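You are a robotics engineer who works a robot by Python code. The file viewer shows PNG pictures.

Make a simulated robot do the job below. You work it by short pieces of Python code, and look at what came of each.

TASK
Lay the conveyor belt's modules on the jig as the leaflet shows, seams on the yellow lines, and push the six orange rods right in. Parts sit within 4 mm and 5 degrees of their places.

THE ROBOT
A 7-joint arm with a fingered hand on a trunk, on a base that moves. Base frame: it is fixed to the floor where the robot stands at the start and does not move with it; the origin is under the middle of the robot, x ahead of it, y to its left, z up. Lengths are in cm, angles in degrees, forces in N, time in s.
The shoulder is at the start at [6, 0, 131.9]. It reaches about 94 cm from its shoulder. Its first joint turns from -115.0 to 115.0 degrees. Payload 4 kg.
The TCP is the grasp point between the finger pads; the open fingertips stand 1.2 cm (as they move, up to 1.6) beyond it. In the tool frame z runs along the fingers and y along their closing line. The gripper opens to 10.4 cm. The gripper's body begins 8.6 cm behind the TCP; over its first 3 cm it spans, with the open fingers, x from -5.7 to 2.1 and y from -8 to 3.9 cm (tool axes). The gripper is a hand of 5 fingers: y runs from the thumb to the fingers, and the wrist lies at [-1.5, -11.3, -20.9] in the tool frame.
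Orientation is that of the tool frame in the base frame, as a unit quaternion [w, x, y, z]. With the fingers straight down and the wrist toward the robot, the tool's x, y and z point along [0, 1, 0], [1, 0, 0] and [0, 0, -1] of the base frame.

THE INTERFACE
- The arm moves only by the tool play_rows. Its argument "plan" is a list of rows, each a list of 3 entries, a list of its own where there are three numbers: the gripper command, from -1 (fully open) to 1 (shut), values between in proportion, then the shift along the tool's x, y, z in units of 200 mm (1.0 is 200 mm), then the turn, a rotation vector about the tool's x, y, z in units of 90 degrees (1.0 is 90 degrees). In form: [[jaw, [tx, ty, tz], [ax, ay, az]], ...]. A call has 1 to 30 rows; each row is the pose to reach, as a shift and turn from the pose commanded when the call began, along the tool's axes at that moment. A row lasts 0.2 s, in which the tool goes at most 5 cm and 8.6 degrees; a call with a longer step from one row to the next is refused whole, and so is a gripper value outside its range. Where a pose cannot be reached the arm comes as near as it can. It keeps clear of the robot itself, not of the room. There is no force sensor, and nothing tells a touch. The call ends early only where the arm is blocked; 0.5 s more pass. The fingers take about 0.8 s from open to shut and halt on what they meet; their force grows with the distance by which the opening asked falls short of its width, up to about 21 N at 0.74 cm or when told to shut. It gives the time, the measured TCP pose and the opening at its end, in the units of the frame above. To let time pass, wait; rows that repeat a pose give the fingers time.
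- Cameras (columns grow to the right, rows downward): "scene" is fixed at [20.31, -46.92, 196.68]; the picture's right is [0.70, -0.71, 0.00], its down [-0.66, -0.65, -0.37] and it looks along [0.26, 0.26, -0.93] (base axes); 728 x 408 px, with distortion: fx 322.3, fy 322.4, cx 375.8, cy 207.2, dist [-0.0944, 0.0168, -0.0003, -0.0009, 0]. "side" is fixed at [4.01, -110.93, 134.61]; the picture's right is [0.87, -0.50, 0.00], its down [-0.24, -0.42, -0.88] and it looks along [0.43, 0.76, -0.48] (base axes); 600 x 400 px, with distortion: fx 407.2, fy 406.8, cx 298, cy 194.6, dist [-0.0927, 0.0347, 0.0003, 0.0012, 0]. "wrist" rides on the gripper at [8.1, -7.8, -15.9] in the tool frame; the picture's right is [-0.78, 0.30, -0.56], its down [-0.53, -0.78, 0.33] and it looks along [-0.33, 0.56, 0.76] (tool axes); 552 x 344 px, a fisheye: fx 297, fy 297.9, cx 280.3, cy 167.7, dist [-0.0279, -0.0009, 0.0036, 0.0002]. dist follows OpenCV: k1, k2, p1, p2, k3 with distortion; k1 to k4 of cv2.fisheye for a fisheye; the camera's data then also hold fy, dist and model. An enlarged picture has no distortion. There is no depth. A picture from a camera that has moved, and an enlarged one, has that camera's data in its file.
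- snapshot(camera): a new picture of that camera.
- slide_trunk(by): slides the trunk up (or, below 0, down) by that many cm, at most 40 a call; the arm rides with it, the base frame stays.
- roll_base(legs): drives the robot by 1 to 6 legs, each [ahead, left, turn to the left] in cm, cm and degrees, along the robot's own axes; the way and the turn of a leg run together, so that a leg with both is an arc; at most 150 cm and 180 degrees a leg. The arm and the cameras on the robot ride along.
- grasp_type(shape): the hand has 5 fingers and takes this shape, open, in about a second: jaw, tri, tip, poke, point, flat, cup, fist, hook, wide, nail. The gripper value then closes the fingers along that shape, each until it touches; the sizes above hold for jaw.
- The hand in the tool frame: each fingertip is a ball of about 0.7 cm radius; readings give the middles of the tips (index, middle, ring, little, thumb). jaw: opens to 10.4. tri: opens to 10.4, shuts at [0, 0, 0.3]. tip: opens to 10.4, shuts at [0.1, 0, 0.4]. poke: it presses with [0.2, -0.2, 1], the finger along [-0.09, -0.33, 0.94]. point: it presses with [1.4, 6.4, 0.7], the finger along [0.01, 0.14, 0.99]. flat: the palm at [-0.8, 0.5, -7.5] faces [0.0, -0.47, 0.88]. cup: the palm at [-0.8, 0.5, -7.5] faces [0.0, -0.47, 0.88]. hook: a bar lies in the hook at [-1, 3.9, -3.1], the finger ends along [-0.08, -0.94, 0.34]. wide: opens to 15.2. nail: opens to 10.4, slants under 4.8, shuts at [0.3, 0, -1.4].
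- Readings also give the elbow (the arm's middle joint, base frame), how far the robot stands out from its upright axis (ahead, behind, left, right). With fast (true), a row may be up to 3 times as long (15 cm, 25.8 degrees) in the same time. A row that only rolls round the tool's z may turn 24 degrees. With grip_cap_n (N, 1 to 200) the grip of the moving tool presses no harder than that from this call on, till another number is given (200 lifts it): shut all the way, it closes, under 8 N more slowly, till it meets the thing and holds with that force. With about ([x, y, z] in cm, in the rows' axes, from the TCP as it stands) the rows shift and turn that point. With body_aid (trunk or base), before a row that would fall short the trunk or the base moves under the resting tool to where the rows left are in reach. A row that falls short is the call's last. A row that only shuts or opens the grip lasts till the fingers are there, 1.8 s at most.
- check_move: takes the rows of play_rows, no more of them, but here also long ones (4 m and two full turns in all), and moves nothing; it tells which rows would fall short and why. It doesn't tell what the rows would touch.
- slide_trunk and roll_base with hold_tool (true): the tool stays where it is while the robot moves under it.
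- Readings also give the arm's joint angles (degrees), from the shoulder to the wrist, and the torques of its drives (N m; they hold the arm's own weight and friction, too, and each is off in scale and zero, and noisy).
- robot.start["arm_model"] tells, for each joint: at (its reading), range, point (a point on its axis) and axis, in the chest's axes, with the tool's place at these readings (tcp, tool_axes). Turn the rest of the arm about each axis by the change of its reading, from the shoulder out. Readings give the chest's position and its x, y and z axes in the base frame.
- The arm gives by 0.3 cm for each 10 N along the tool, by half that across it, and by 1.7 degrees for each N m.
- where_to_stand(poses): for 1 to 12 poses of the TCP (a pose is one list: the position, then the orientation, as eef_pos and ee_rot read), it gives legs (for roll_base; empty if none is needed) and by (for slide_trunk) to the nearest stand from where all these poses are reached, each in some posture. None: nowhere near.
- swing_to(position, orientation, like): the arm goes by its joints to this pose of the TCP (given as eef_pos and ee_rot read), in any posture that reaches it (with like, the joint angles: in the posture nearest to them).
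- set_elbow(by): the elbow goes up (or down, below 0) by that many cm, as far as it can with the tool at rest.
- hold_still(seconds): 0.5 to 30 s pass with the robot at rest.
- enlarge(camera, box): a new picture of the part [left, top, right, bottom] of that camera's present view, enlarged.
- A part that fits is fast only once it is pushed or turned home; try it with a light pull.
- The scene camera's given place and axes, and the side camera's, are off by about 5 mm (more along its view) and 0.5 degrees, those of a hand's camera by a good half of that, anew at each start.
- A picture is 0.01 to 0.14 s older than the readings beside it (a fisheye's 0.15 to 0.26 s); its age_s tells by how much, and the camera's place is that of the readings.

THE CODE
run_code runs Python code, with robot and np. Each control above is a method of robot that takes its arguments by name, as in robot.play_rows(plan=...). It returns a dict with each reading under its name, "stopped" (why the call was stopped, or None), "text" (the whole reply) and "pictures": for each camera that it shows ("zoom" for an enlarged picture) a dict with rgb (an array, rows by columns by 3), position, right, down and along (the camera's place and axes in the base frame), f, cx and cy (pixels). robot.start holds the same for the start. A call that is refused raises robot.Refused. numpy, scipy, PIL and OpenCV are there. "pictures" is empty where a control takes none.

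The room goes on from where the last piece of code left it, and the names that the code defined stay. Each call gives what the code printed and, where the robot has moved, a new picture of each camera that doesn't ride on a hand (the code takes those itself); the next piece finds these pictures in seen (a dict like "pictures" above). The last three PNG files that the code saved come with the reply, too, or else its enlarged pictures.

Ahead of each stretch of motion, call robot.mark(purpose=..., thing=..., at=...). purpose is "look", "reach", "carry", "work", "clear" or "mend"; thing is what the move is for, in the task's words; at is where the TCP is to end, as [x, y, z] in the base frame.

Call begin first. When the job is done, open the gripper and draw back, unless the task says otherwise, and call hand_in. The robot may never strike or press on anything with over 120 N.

Request:
begin()

```text
The code runs in /workdir/runs/start0.
t: 0.0
eef_pos: [24.01, -37.55, 114.11]
ee_rot: [-0.001, 0.707, 0.708, -0.001]
finger_gap: 10.33
shape: jaw
fingertips: [[0.57, 5.91, 0.22], [-1.07, 5.95, 0.38], [-2.76, 5.89, -0.03], [-4.31, 5.71, -1.96], [0.0, -5.84, 0.17]]
joint angles: [109.2, 34.9, 35.6, 111.1, 29.7, 35.9, -103.6]
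joint torques: [-0.23, -14.53, 3.05, -5.28, 0.8, 0.28, -0.23]
elbow: [-0.52, -19.08, 160.61]
trunk travel left (down, up): [-89.9, 9.1]
robot x, y, heading: [-0.15, 0.17, 0.1]
stands out: [31.6, 27.6, 27.6, 44.4]
chest position: [0.04, -0.07, 131.9]
chest axes: [[1.0, 0.0, 0.0], [0.0, 1.0, 0.0008], [0.0, -0.0008, 1.0]]
at 0 s; pictures: scene, side
```

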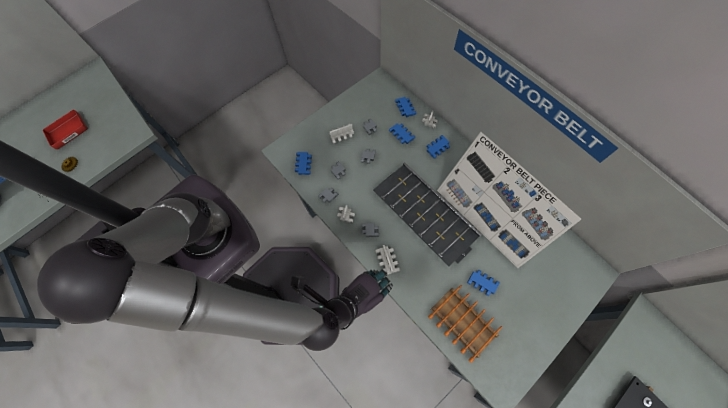

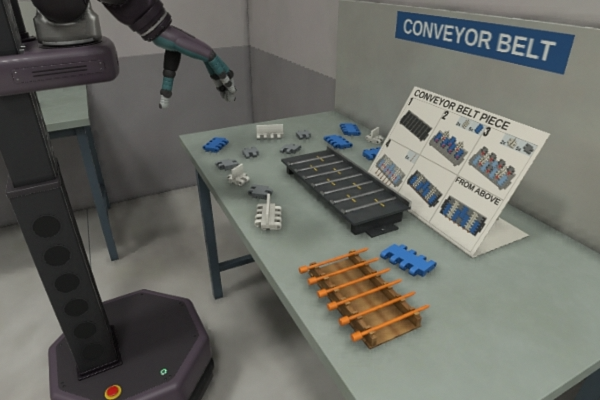

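```python
from PIL import Image
import cv2, json
print(robot.start.keys())
print(robot.start['arm_model'])
def save(p,name,scale=1):
    im=Image.fromarray(p['rgb'])
    if scale!=1: im=im.resize((int(im.width*scale),int(im.height*scale)),Image.LANCZOS)
    im.save(name)
r=robot.enlarge(camera='side',box=[365,80,555,260])
z=r['pictures']['zoom']; print({k:v for k,v in z.items() if k!='rgb'}, z['rgb'].shape)
save(z,'a.png')
r=robot.enlarge(camera='scene',box=[430,125,590,275])
z=r['pictures']['zoom']; save(z,'b.png'); print(z['rgb'].shape)
r=robot.enlarge(camera='scene',box=[280,85,480,285])
z=r['pictures']['zoom']; save(z,'c.png')
```

```text
dict_keys(['stopped', 'text', 't', 'eef_pos', 'ee_rot', 'finger_gap', 'shape', 'fingertips', 'joint angles', 'joint torques', 'elbow', 'trunk travel left (down, up)', 'robot x, y, heading', 'stands out', 'chest position', 'chest axes', 'pictures', 'arm_model'])
{'at': [109.15, 34.92, 35.63, 111.14, 29.65, 35.93, -103.63], 'range': [[-112.0, 112.0], [-18.0, 155.0], [-147.0, 147.0], [2.0, 152.0], [-164.0, 164.0], [-115.0, 115.0], [-172.0, 172.0]], 'point': [[6.0, 0.1, -9.99], [6.0, 0.1, 0.01], [4.02, -5.57, 8.62], [-0.58, -18.8, 28.72], [3.65, -25.2, 20.56], [12.62, -38.78, 3.2], [16.84, -38.79, -2.39]], 'axis': [[0.0, -0.0008, -1.0], [0.9446, -0.3281, 0.0003], [-0.1878, -0.5402, 0.8203], [0.9245, 0.1848, 0.3334], [0.3772, -0.571, -0.7292], [0.7759, -0.2351, 0.5854], [0.6021, -0.0008, -0.7984]], 'slides': [False, False, False, False, False, False, False], 'tcp': [23.98, -37.31, -17.72], 'tool_axes': [[0.0, 1.0, -0.001], [1.0, 0.0, 0.0003], [0.0003, -0.001, -1.0]]}
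{'position': array([   4.01, -110.93,  134.61]), 'right': array([ 0.8688, -0.4951,  0.    ]), 'down': array([-0.239 , -0.4193, -0.8758]), 'along': array([ 0.4336,  0.7609, -0.4826]), 'f': 862.8, 'cx': -53.8, 'cy': 252.3, 'age_s': 0.061} (396, 600, 3)
(409, 728, 3)
at 0 s; pictures: a.png, b.png, c.png
```

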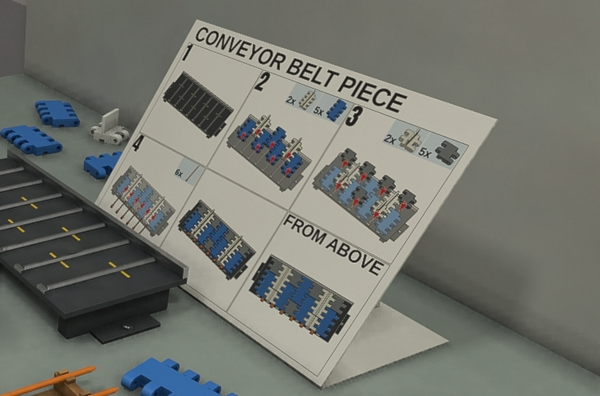

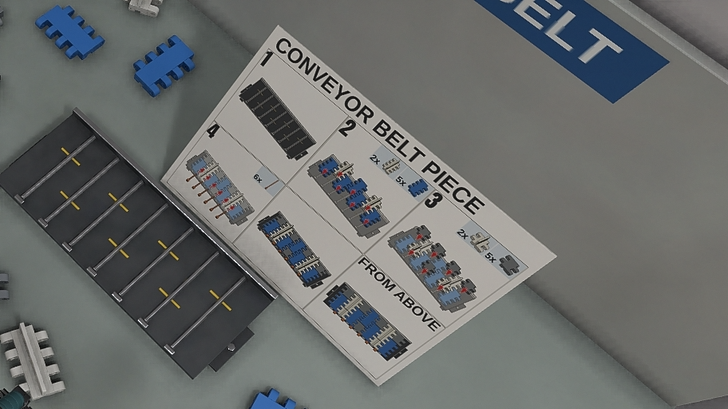

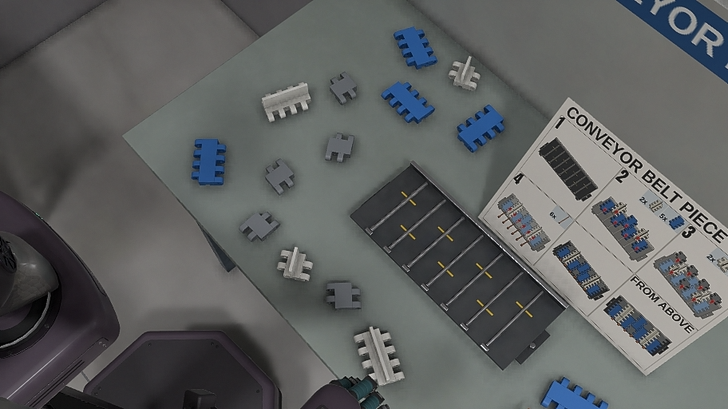

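```python
def zoom(cam,box):
    r=robot.enlarge(camera=cam,box=box); return r['pictures']['zoom']
z=zoom('side',[425,195,500,245]); print(z['f'],z['rgb'].shape); save(z,'a.png',2)
z=zoom('scene',[490,215,550,265]); print(z['f'],z['rgb'].shape); save(z,'b.png',2)
z=zoom('side',[425,110,535,200]); print(z['f'],z['rgb'].shape); save(z,'c.png',2)
```

```text
3120.6 (396, 600, 3)
2543.5 (409, 728, 3)
1735.5 (396, 600, 3)
at 0 s; pictures: a.png, b.png, c.png
```

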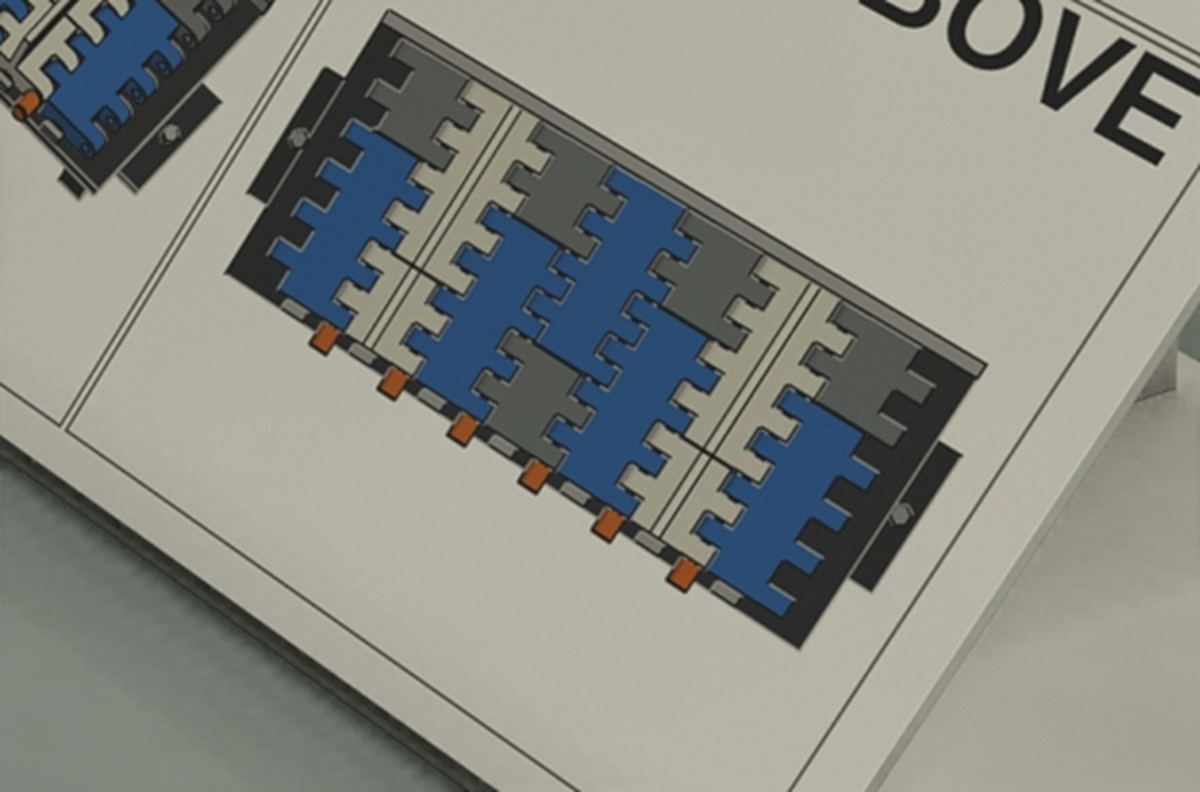

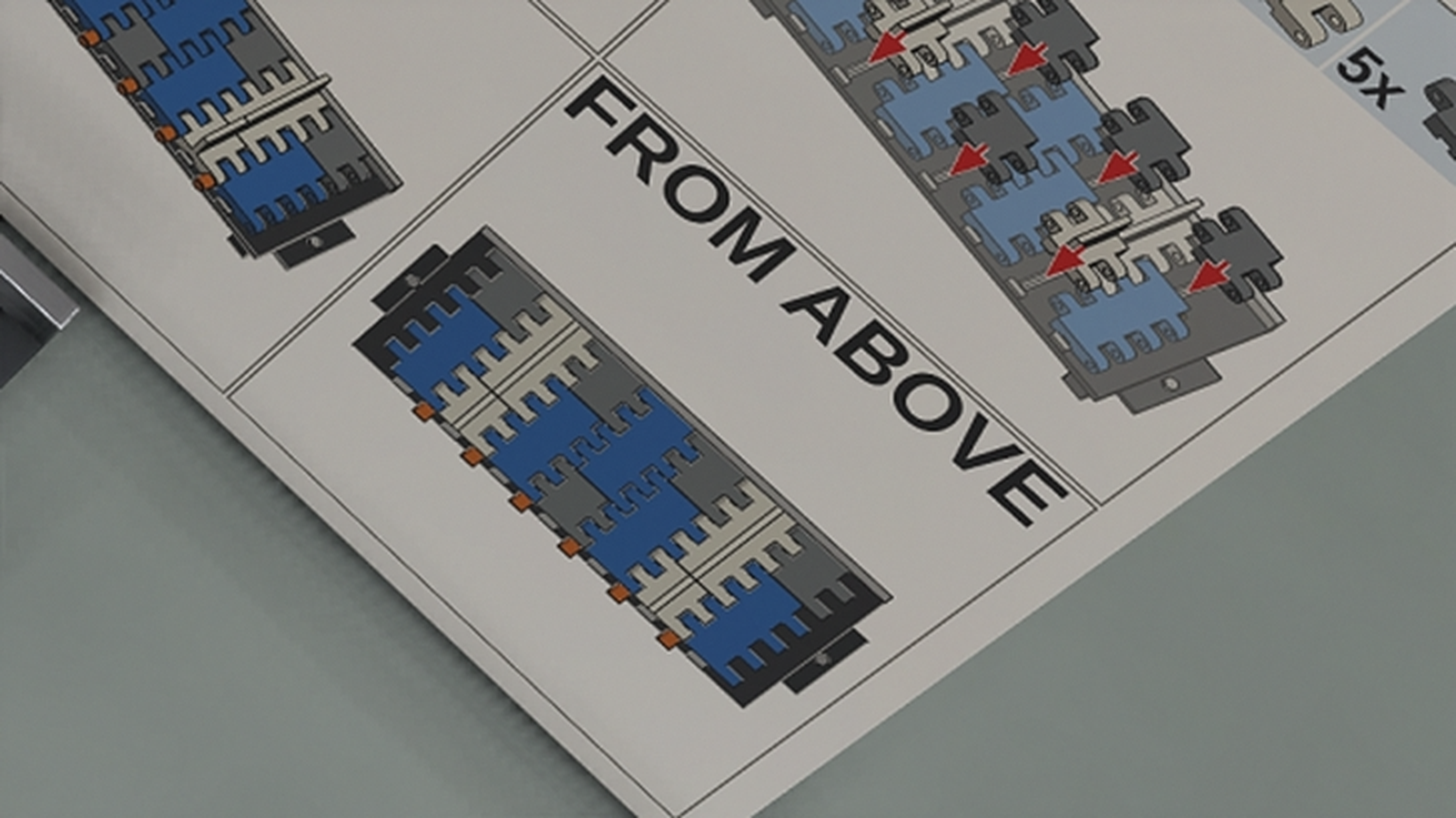

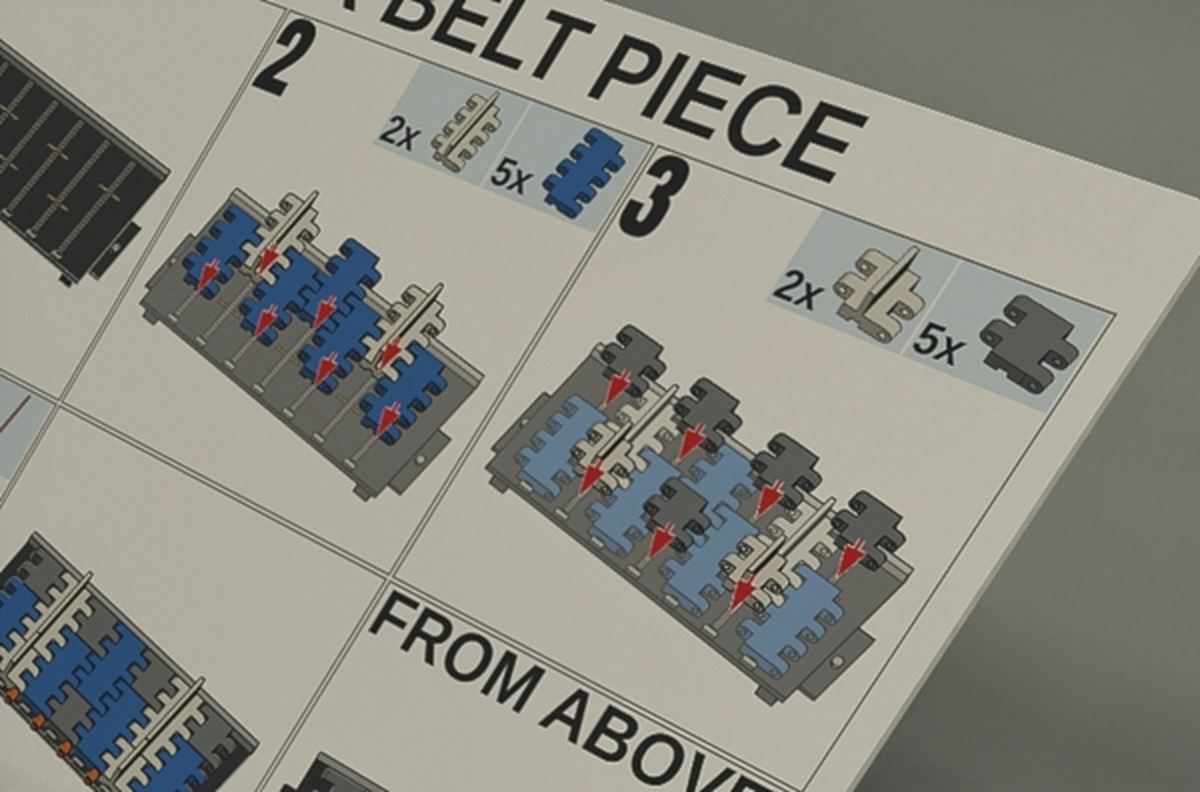

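```python
z=zoom('side',[370,140,445,210]); save(z,'a.png',2)
z=zoom('scene',[372,160,484,268]); save(z,'b.png',2)
z=zoom('side',[275,140,415,240]); save(z,'c.png',2)
```

```text
at 0 s; pictures: a.png, b.png, c.png
```

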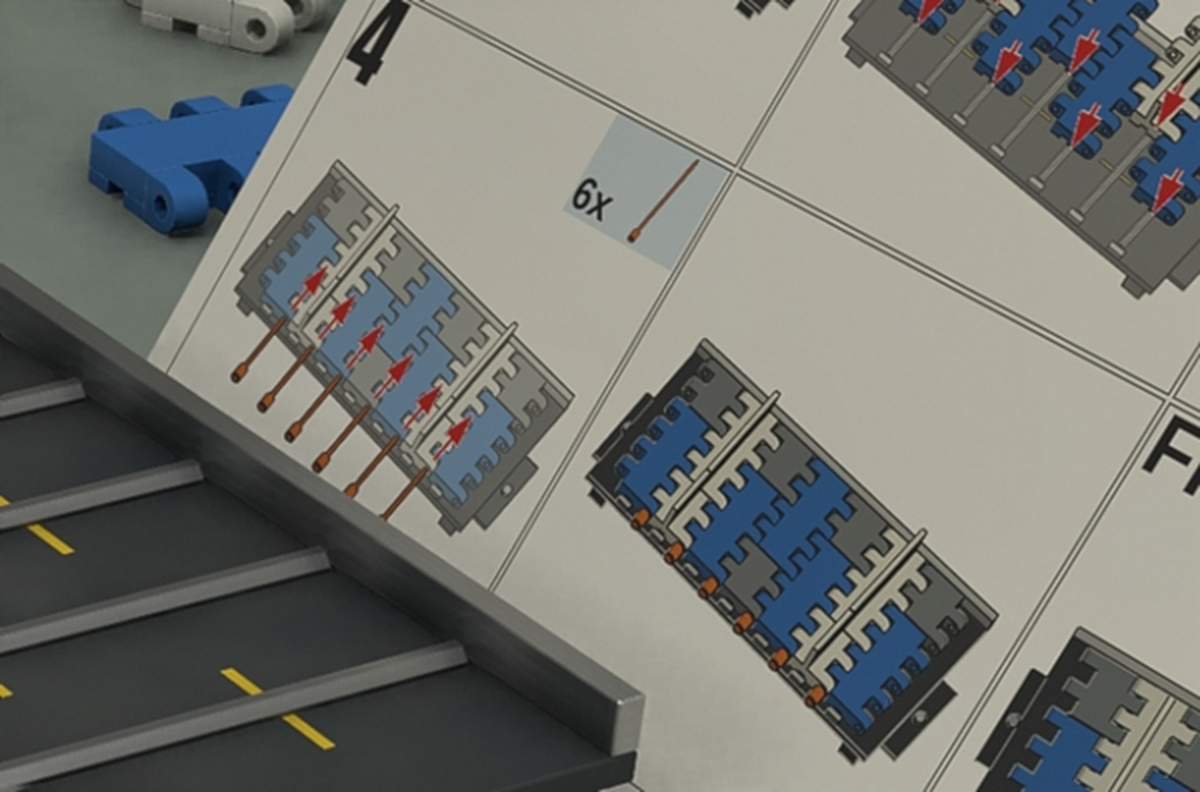

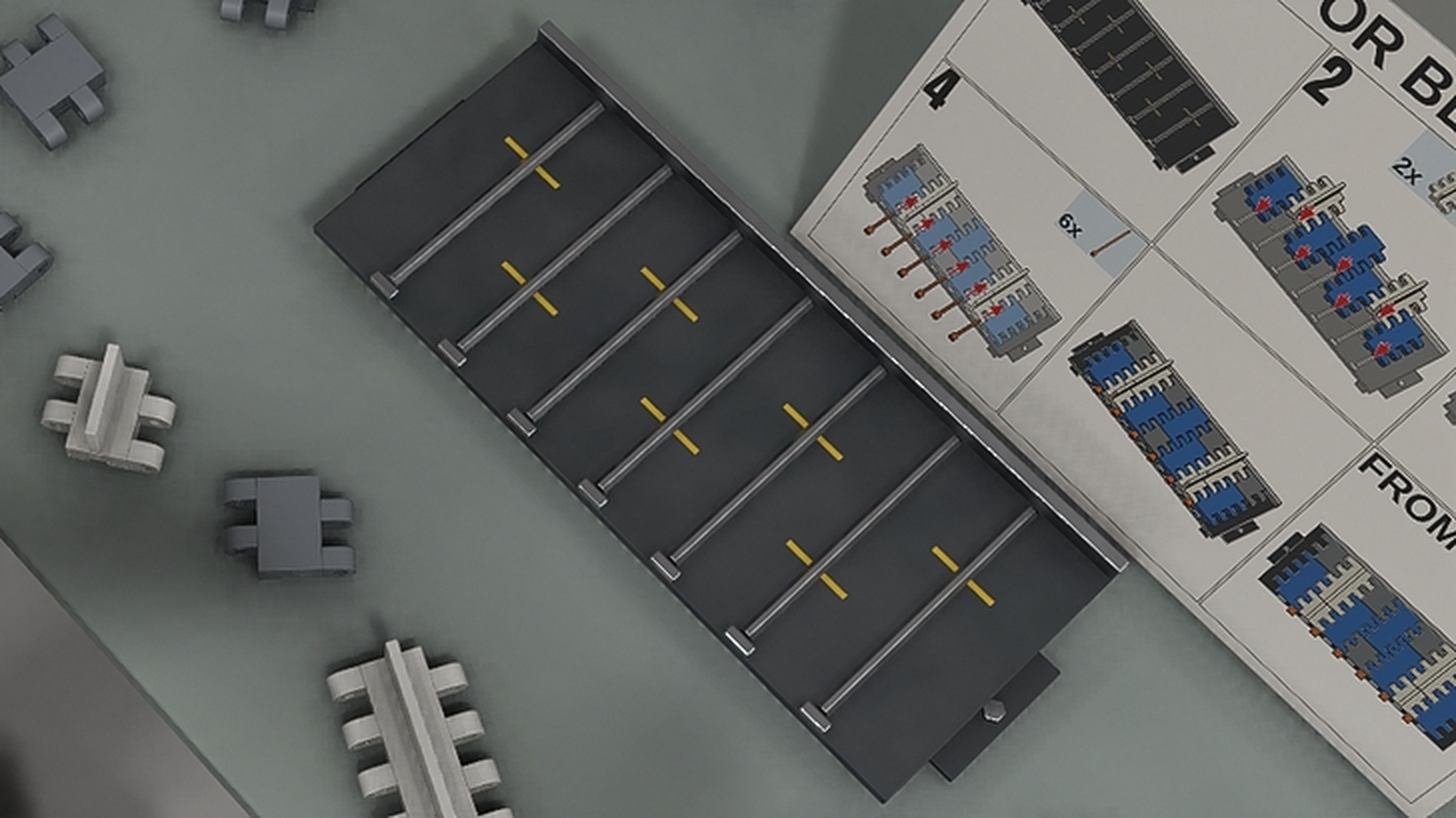

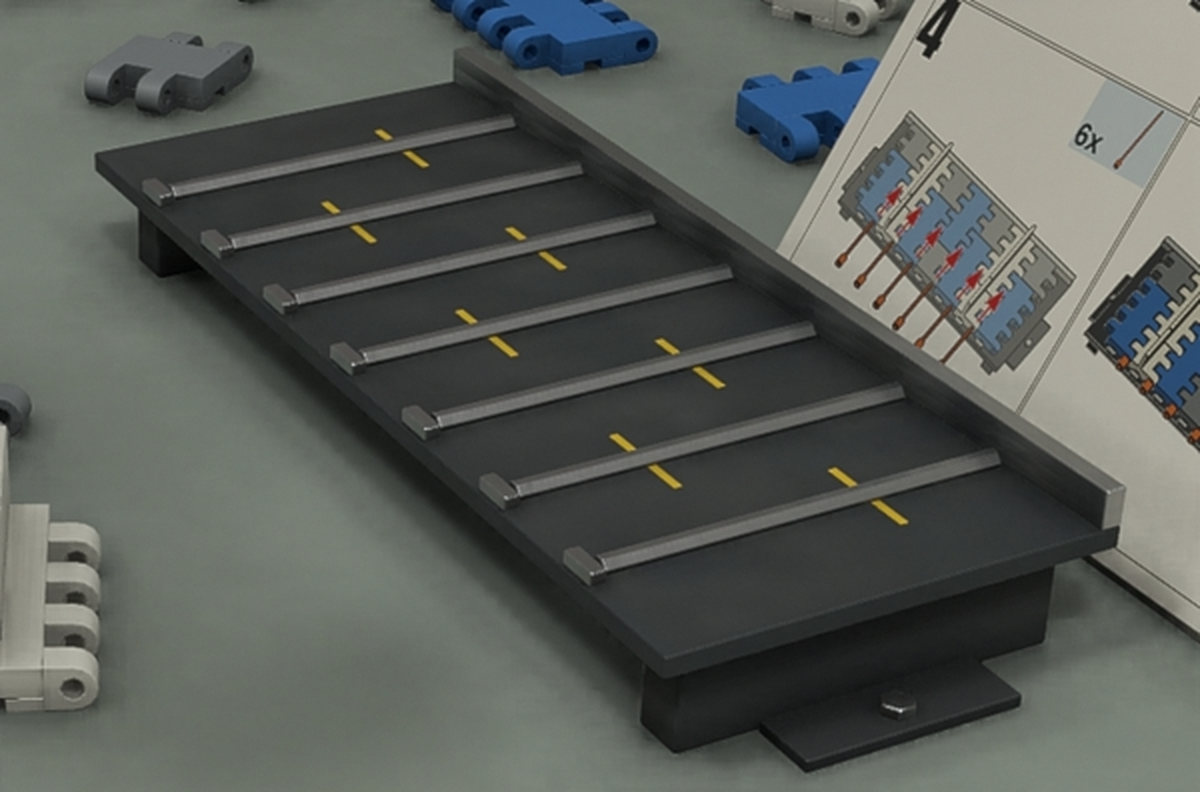

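```python
z=zoom('side',[290,235,450,355]); save(z,'a.png',2)
z=zoom('scene',[415,260,515,370]); save(z,'b.png',2)
z=zoom('side',[195,115,315,235]); save(z,'c.png',2)
```

```text
at 0 s; pictures: a.png, b.png, c.png
```

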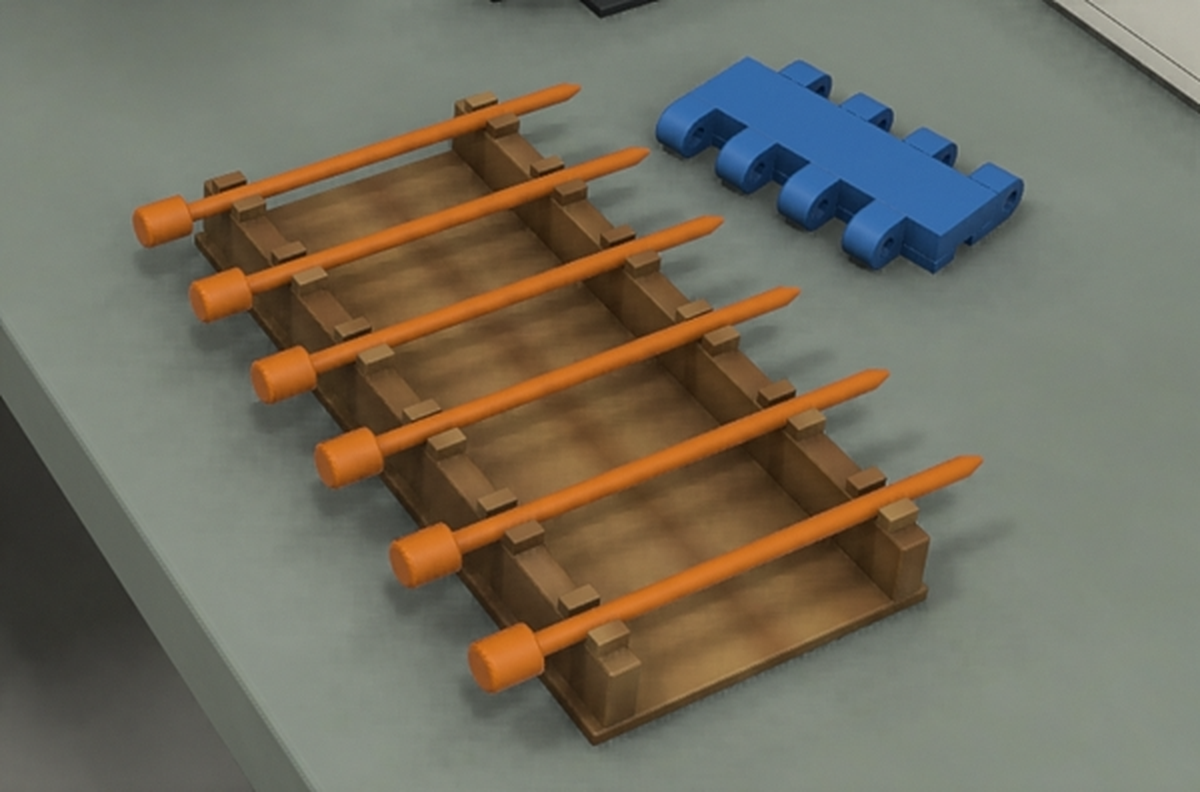

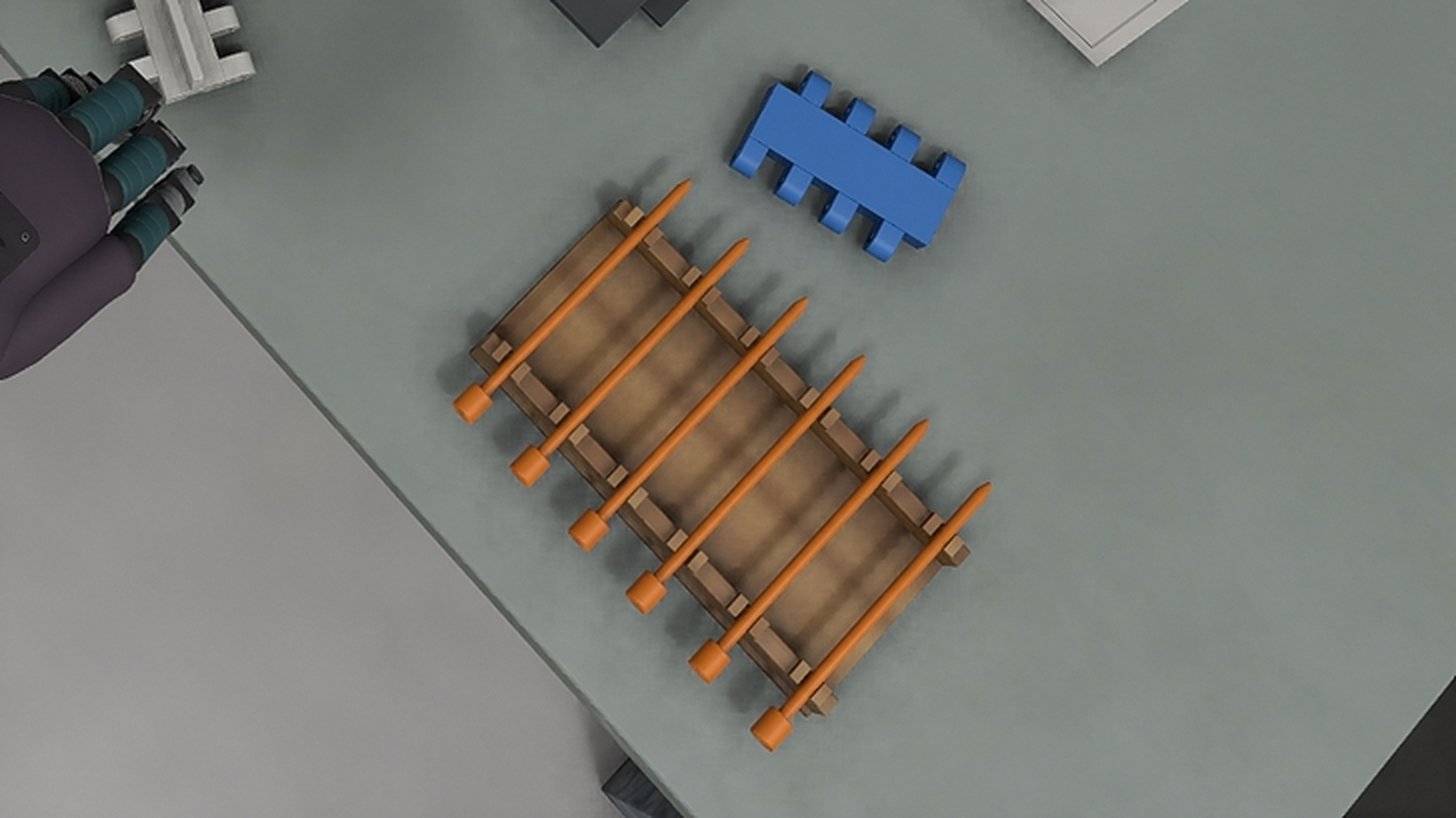

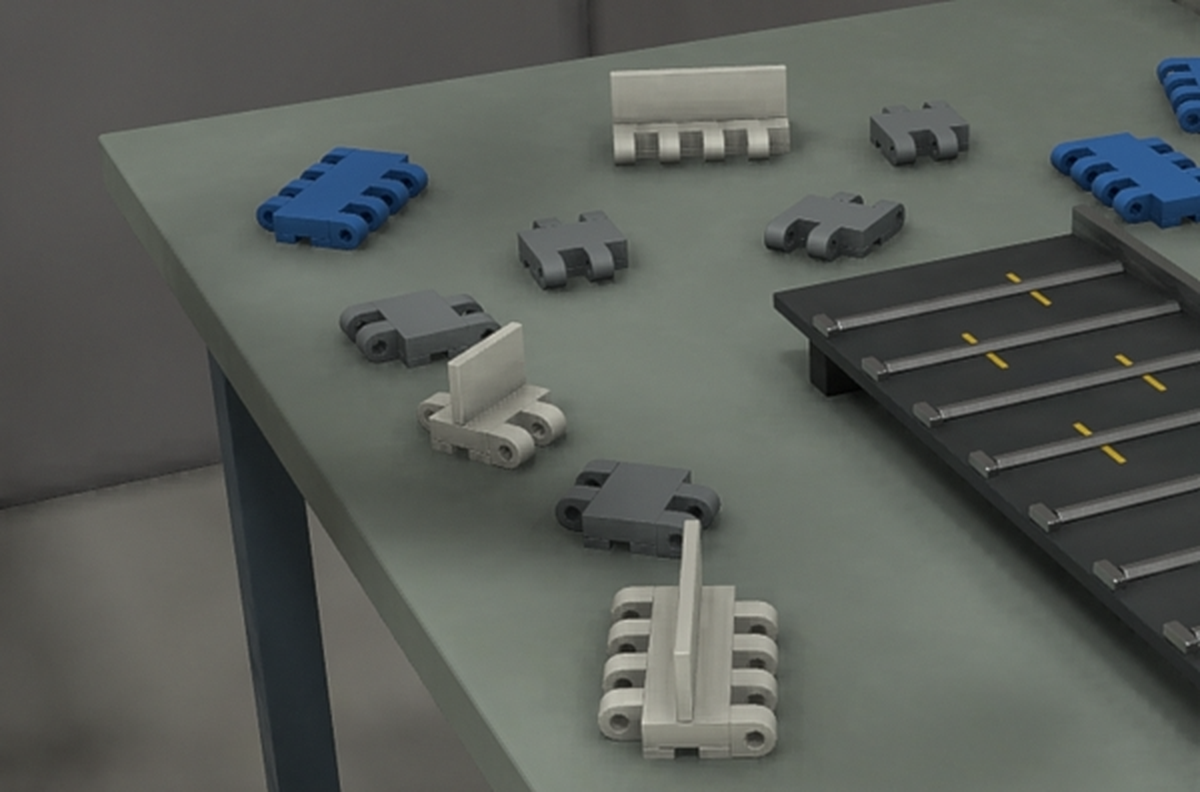

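```python
from scipy.spatial.transform import Rotation as Rot
from scipy.optimize import least_squares
np.set_printoptions(precision=3,suppress=True,linewidth=160)
def camR(c): return np.array([c['right'],c['down'],c['along']],float)
def ray(c,uv):
    d=np.array([(uv[0]-c['cx'])/c['f'],(uv[1]-c['cy'])/c.get('fy',c['f']),1.0])
    d=camR(c).T@d
    return np.array(c['position'],float), d/np.linalg.norm(d)
def proj(c,P):
    P=np.atleast_2d(P); q=(P-np.array(c['position']))@camR(c).T
    return np.stack([c['f']*q[:,0]/q[:,2]+c['cx'],c.get('fy',c['f'])*q[:,1]/q[:,2]+c['cy']],1)
def tri(obs):
    A=np.zeros((3,3));b=np.zeros(3)
    rs=[ray(c,uv) for c,uv in obs]
    for o,d in rs:
        M=np.eye(3)-np.outer(d,d);A+=M;b+=M@o
    P=np.linalg.solve(A,b)
    return P,[np.linalg.norm(np.cross(P-o,d)) for o,d in rs]
def onz(c,uv,z):
    o,d=ray(c,uv); return o+d*(z-o[2])/d[2]
Z={}
Z['sc_jig']=zoom('scene',[372,160,484,268])
Z['si_jig']=zoom('side',[275,140,415,240])
def yellow(p):
    hsv=cv2.cvtColor(p['rgb'],cv2.COLOR_RGB2HSV)
    m=((hsv[...,0]>18)&(hsv[...,0]<35)&(hsv[...,1]>130)&(hsv[...,2]>90)).astype(np.uint8)
    n,l,st,ce=cv2.connectedComponentsWithStats(m)
    return [(ce[i],st[i,4]) for i in range(1,n) if st[i,4]>8]
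for k in Z:
    print(k,{kk:v for kk,v in Z[k].items() if kk!='rgb'})
    for c,a in yellow(Z[k]): print(c,a)
print({kk:v for kk,v in robot.start['pictures']['scene'].items() if kk!='rgb'})
w=robot.snapshot(camera='wrist')['pictures']['wrist']
print({kk:v for kk,v in w.items() if kk!='rgb'})
save(w,'a.png',2)
```

```text
sc_jig {'position': array([ 20.31, -46.92, 196.68]), 'right': array([ 0.703, -0.711,  0.   ]), 'down': array([-0.661, -0.654, -0.366]), 'along': array([ 0.261,  0.258, -0.93 ]), 'f': 1202.5, 'cx': 166.1, 'cy': 178.3, 'age_s': 0.052}
[257.897  73.276] 29
[273.051  88.051] 39
[256.156 135.625] 32
[325.878 138.829] 41
[272.359 151.359] 39
[342.366 154.39 ] 41
[326.318 204.273] 44
[397.383 207.383] 47
[342.457 220.543] 46
[414.674 223.814] 43
[398.977 275.791] 43
[472.422 279.4  ] 45
[416.821 292.359] 39
[489.917 295.833] 48
si_jig {'position': array([   4.01, -110.93,  134.61]), 'right': array([ 0.869, -0.495,  0.   ]), 'down': array([-0.239, -0.419, -0.876]), 'along': array([ 0.434,  0.761, -0.483]), 'f': 1595.9, 'cx': 114.0, 'cy': 216.1, 'age_s': 0.061}
[191.158  66.737] 19
[207.811  79.135] 37
[164.909 103.091] 22
[181.512 116.721] 43
[257.52 116.16] 25
[275.911 130.   ] 45
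[232.657 157.8  ] 35
[251.093 172.648] 54
[333.051 172.564] 39
[354.153 188.356] 59
[310.854 220.792] 48
[332.232 237.826] 69
[420.66 238.  ] 53
[444.5   255.694] 72
{'position': array([ 20.31, -46.92, 196.68]), 'right': array([ 0.703, -0.711,  0.   ]), 'down': array([-0.661, -0.654, -0.366]), 'along': array([ 0.261,  0.258, -0.93 ]), 'f': 322.3, 'cx': 375.8, 'cy': 207.2, 'fy': 322.4, 'dist': array([-0.094,  0.017, -0.   , -0.001,  0.   ]), 'model': 'radial', 'age_s': 0.052}
{'position': array([ 16.17, -29.5 , 130.07]), 'right': array([ 0.294, -0.777,  0.556]), 'down': array([-0.776, -0.534, -0.335]), 'along': array([ 0.557, -0.333, -0.76 ]), 'f': 297.0, 'cx': 280.3, 'cy': 167.7, 'fy': 297.9, 'dist': array([-0.028, -0.001,  0.004,  0.   ]), 'model': 'fisheye', 'age_s': 0.246}
at 0 s; pictures: a.png
```

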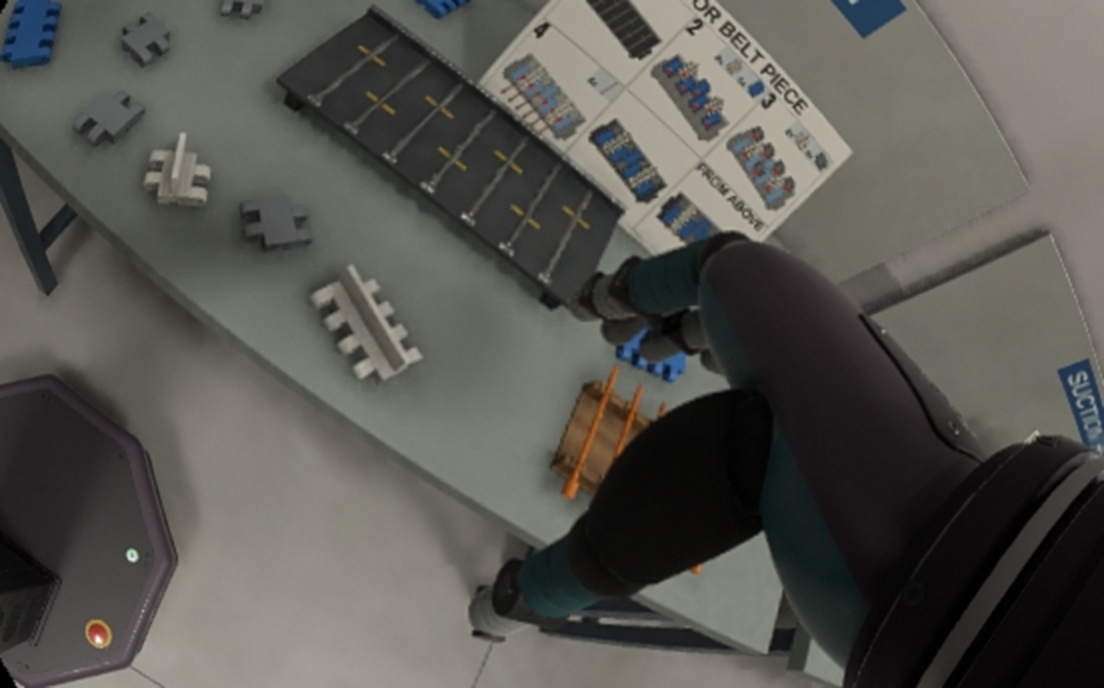

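```python
Z['wr_jig']=zoom('wrist',[130,0,320,160])
save(Z['wr_jig'],'a.png',2)
print({kk:v for kk,v in Z['wr_jig'].items() if kk!='rgb'})
for c,a in yellow(Z['wr_jig']): print(c,a)
ys=[c for c,a in yellow(Z['sc_jig'])]; yi=[c for c,a in yellow(Z['si_jig'])]
ys=[ys[i] for i in [0,1,2,4,3,5,6,8,7,9,10,12,11,13]]
for a,b in zip(ys,yi):
    print(tri([(Z['sc_jig'],a),(Z['si_jig'],b)]))
```

```text
{'position': array([ 16.17, -29.5 , 130.07]), 'right': array([ 0.294, -0.777,  0.556]), 'down': array([-0.776, -0.534, -0.335]), 'along': array([ 0.557, -0.333, -0.76 ]), 'f': 689.8, 'cx': 446.4, 'cy': 533.2, 'age_s': 0.246}
[184.478 153.881] 67
[208.556 174.46 ] 63
[203.786 226.571] 70
[283.895 239.228] 57
[227.986 246.592] 71
[305.582 257.8  ] 55
[304.254 309.984] 63
[373.94 316.54] 50
[326.102 328.085] 59
[393.562 333.417] 48
[395.321 385.604] 53
[455.636 386.795] 44
[415.204 401.98 ] 49
[473.548 402.095] 42
(array([ 66.349, -14.339,  84.758]), [np.float64(0.3230892418158597), np.float64(0.323089241815844)])
(array([ 66.375, -16.576,  84.54 ]), [np.float64(0.24451632046299424), np.float64(0.24451632046299862)])
(array([ 61.105, -19.015,  84.712]), [np.float64(0.31682433473532573), np.float64(0.31682433473534366)])
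(array([ 61.087, -21.333,  84.54 ]), [np.float64(0.28329543812747404), np.float64(0.2832954381274503)])
(array([ 65.834, -24.272,  84.693]), [np.float64(0.3087583922426405), np.float64(0.30875839224263796)])
(array([ 65.832, -26.58 ,  84.529]), [np.float64(0.2725782603128424), np.float64(0.27257826031280524)])
(array([ 60.569, -29.016,  84.681]), [np.float64(0.34213741870075637), np.float64(0.34213741870077113)])
(array([ 60.517, -31.293,  84.539]), [np.float64(0.2869350549459092), np.float64(0.2869350549459371)])
(array([ 65.306, -34.238,  84.658]), [np.float64(0.32438581885487716), np.float64(0.3243858188548555)])
(array([ 65.292, -36.578,  84.505]), [np.float64(0.28572403481657904), np.float64(0.28572403481658254)])
(array([ 60.053, -38.955,  84.605]), [np.float64(0.3334967281647359), np.float64(0.3334967281647501)])
(array([ 60.053, -41.262,  84.476]), [np.float64(0.32407244011326114), np.float64(0.32407244011327985)])
(array([ 64.782, -44.24 ,  84.612]), [np.float64(0.33497311556508963), np.float64(0.3349731155650693)])
(array([ 64.793, -46.507,  84.446]), [np.float64(0.2934087666332567), np.float64(0.2934087666332641)])
at 0 s; pictures: a.png
```

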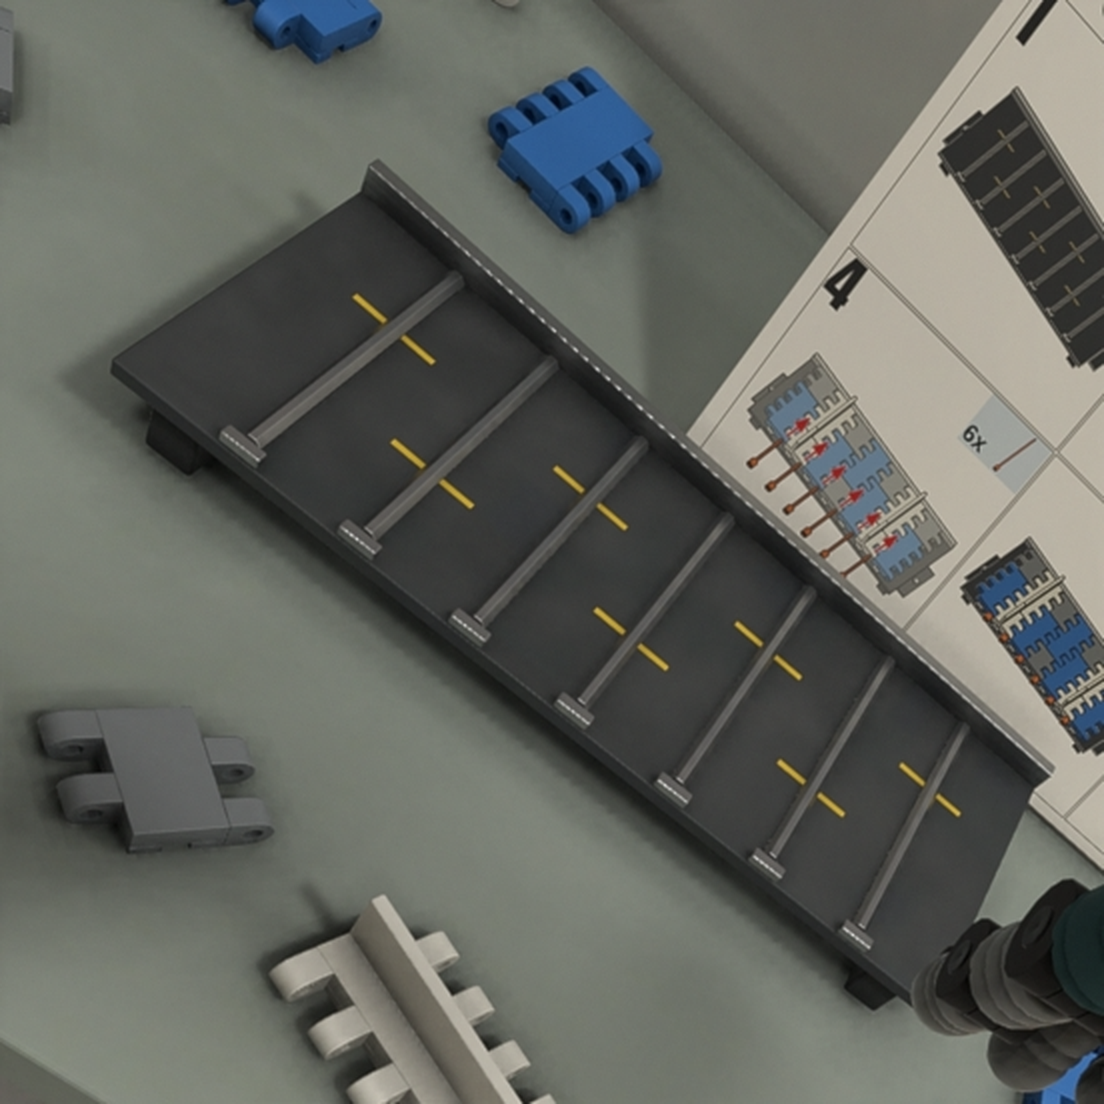

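```python
Z['si_b']=zoom('side',[370,235,450,285]); save(Z['si_b'],'a.png',2)
Z['si_w']=zoom('side',[235,180,305,235]); save(Z['si_w'],'b.png',2)
Z['wr_g']=zoom('wrist',[110,85,165,135]); save(Z['wr_g'],'c.png',2)
for k in ['si_b','si_w','wr_g']: print(k,Z[k]['f'],Z[k]['cx'],Z[k]['cy'],Z[k]['rgb'].shape,Z[k]['along'])
```

```text
si_b 2976.3 -527.8 -286.5 (396, 600, 3) [ 0.434  0.761 -0.483]
si_w 2916.5 501.3 104.8 (396, 600, 3) [ 0.434  0.761 -0.483]
wr_g 2059.2 1397.3 733.0 (552, 552, 3) [ 0.557 -0.333 -0.76 ]
at 0 s; pictures: a.png, b.png, c.png
```

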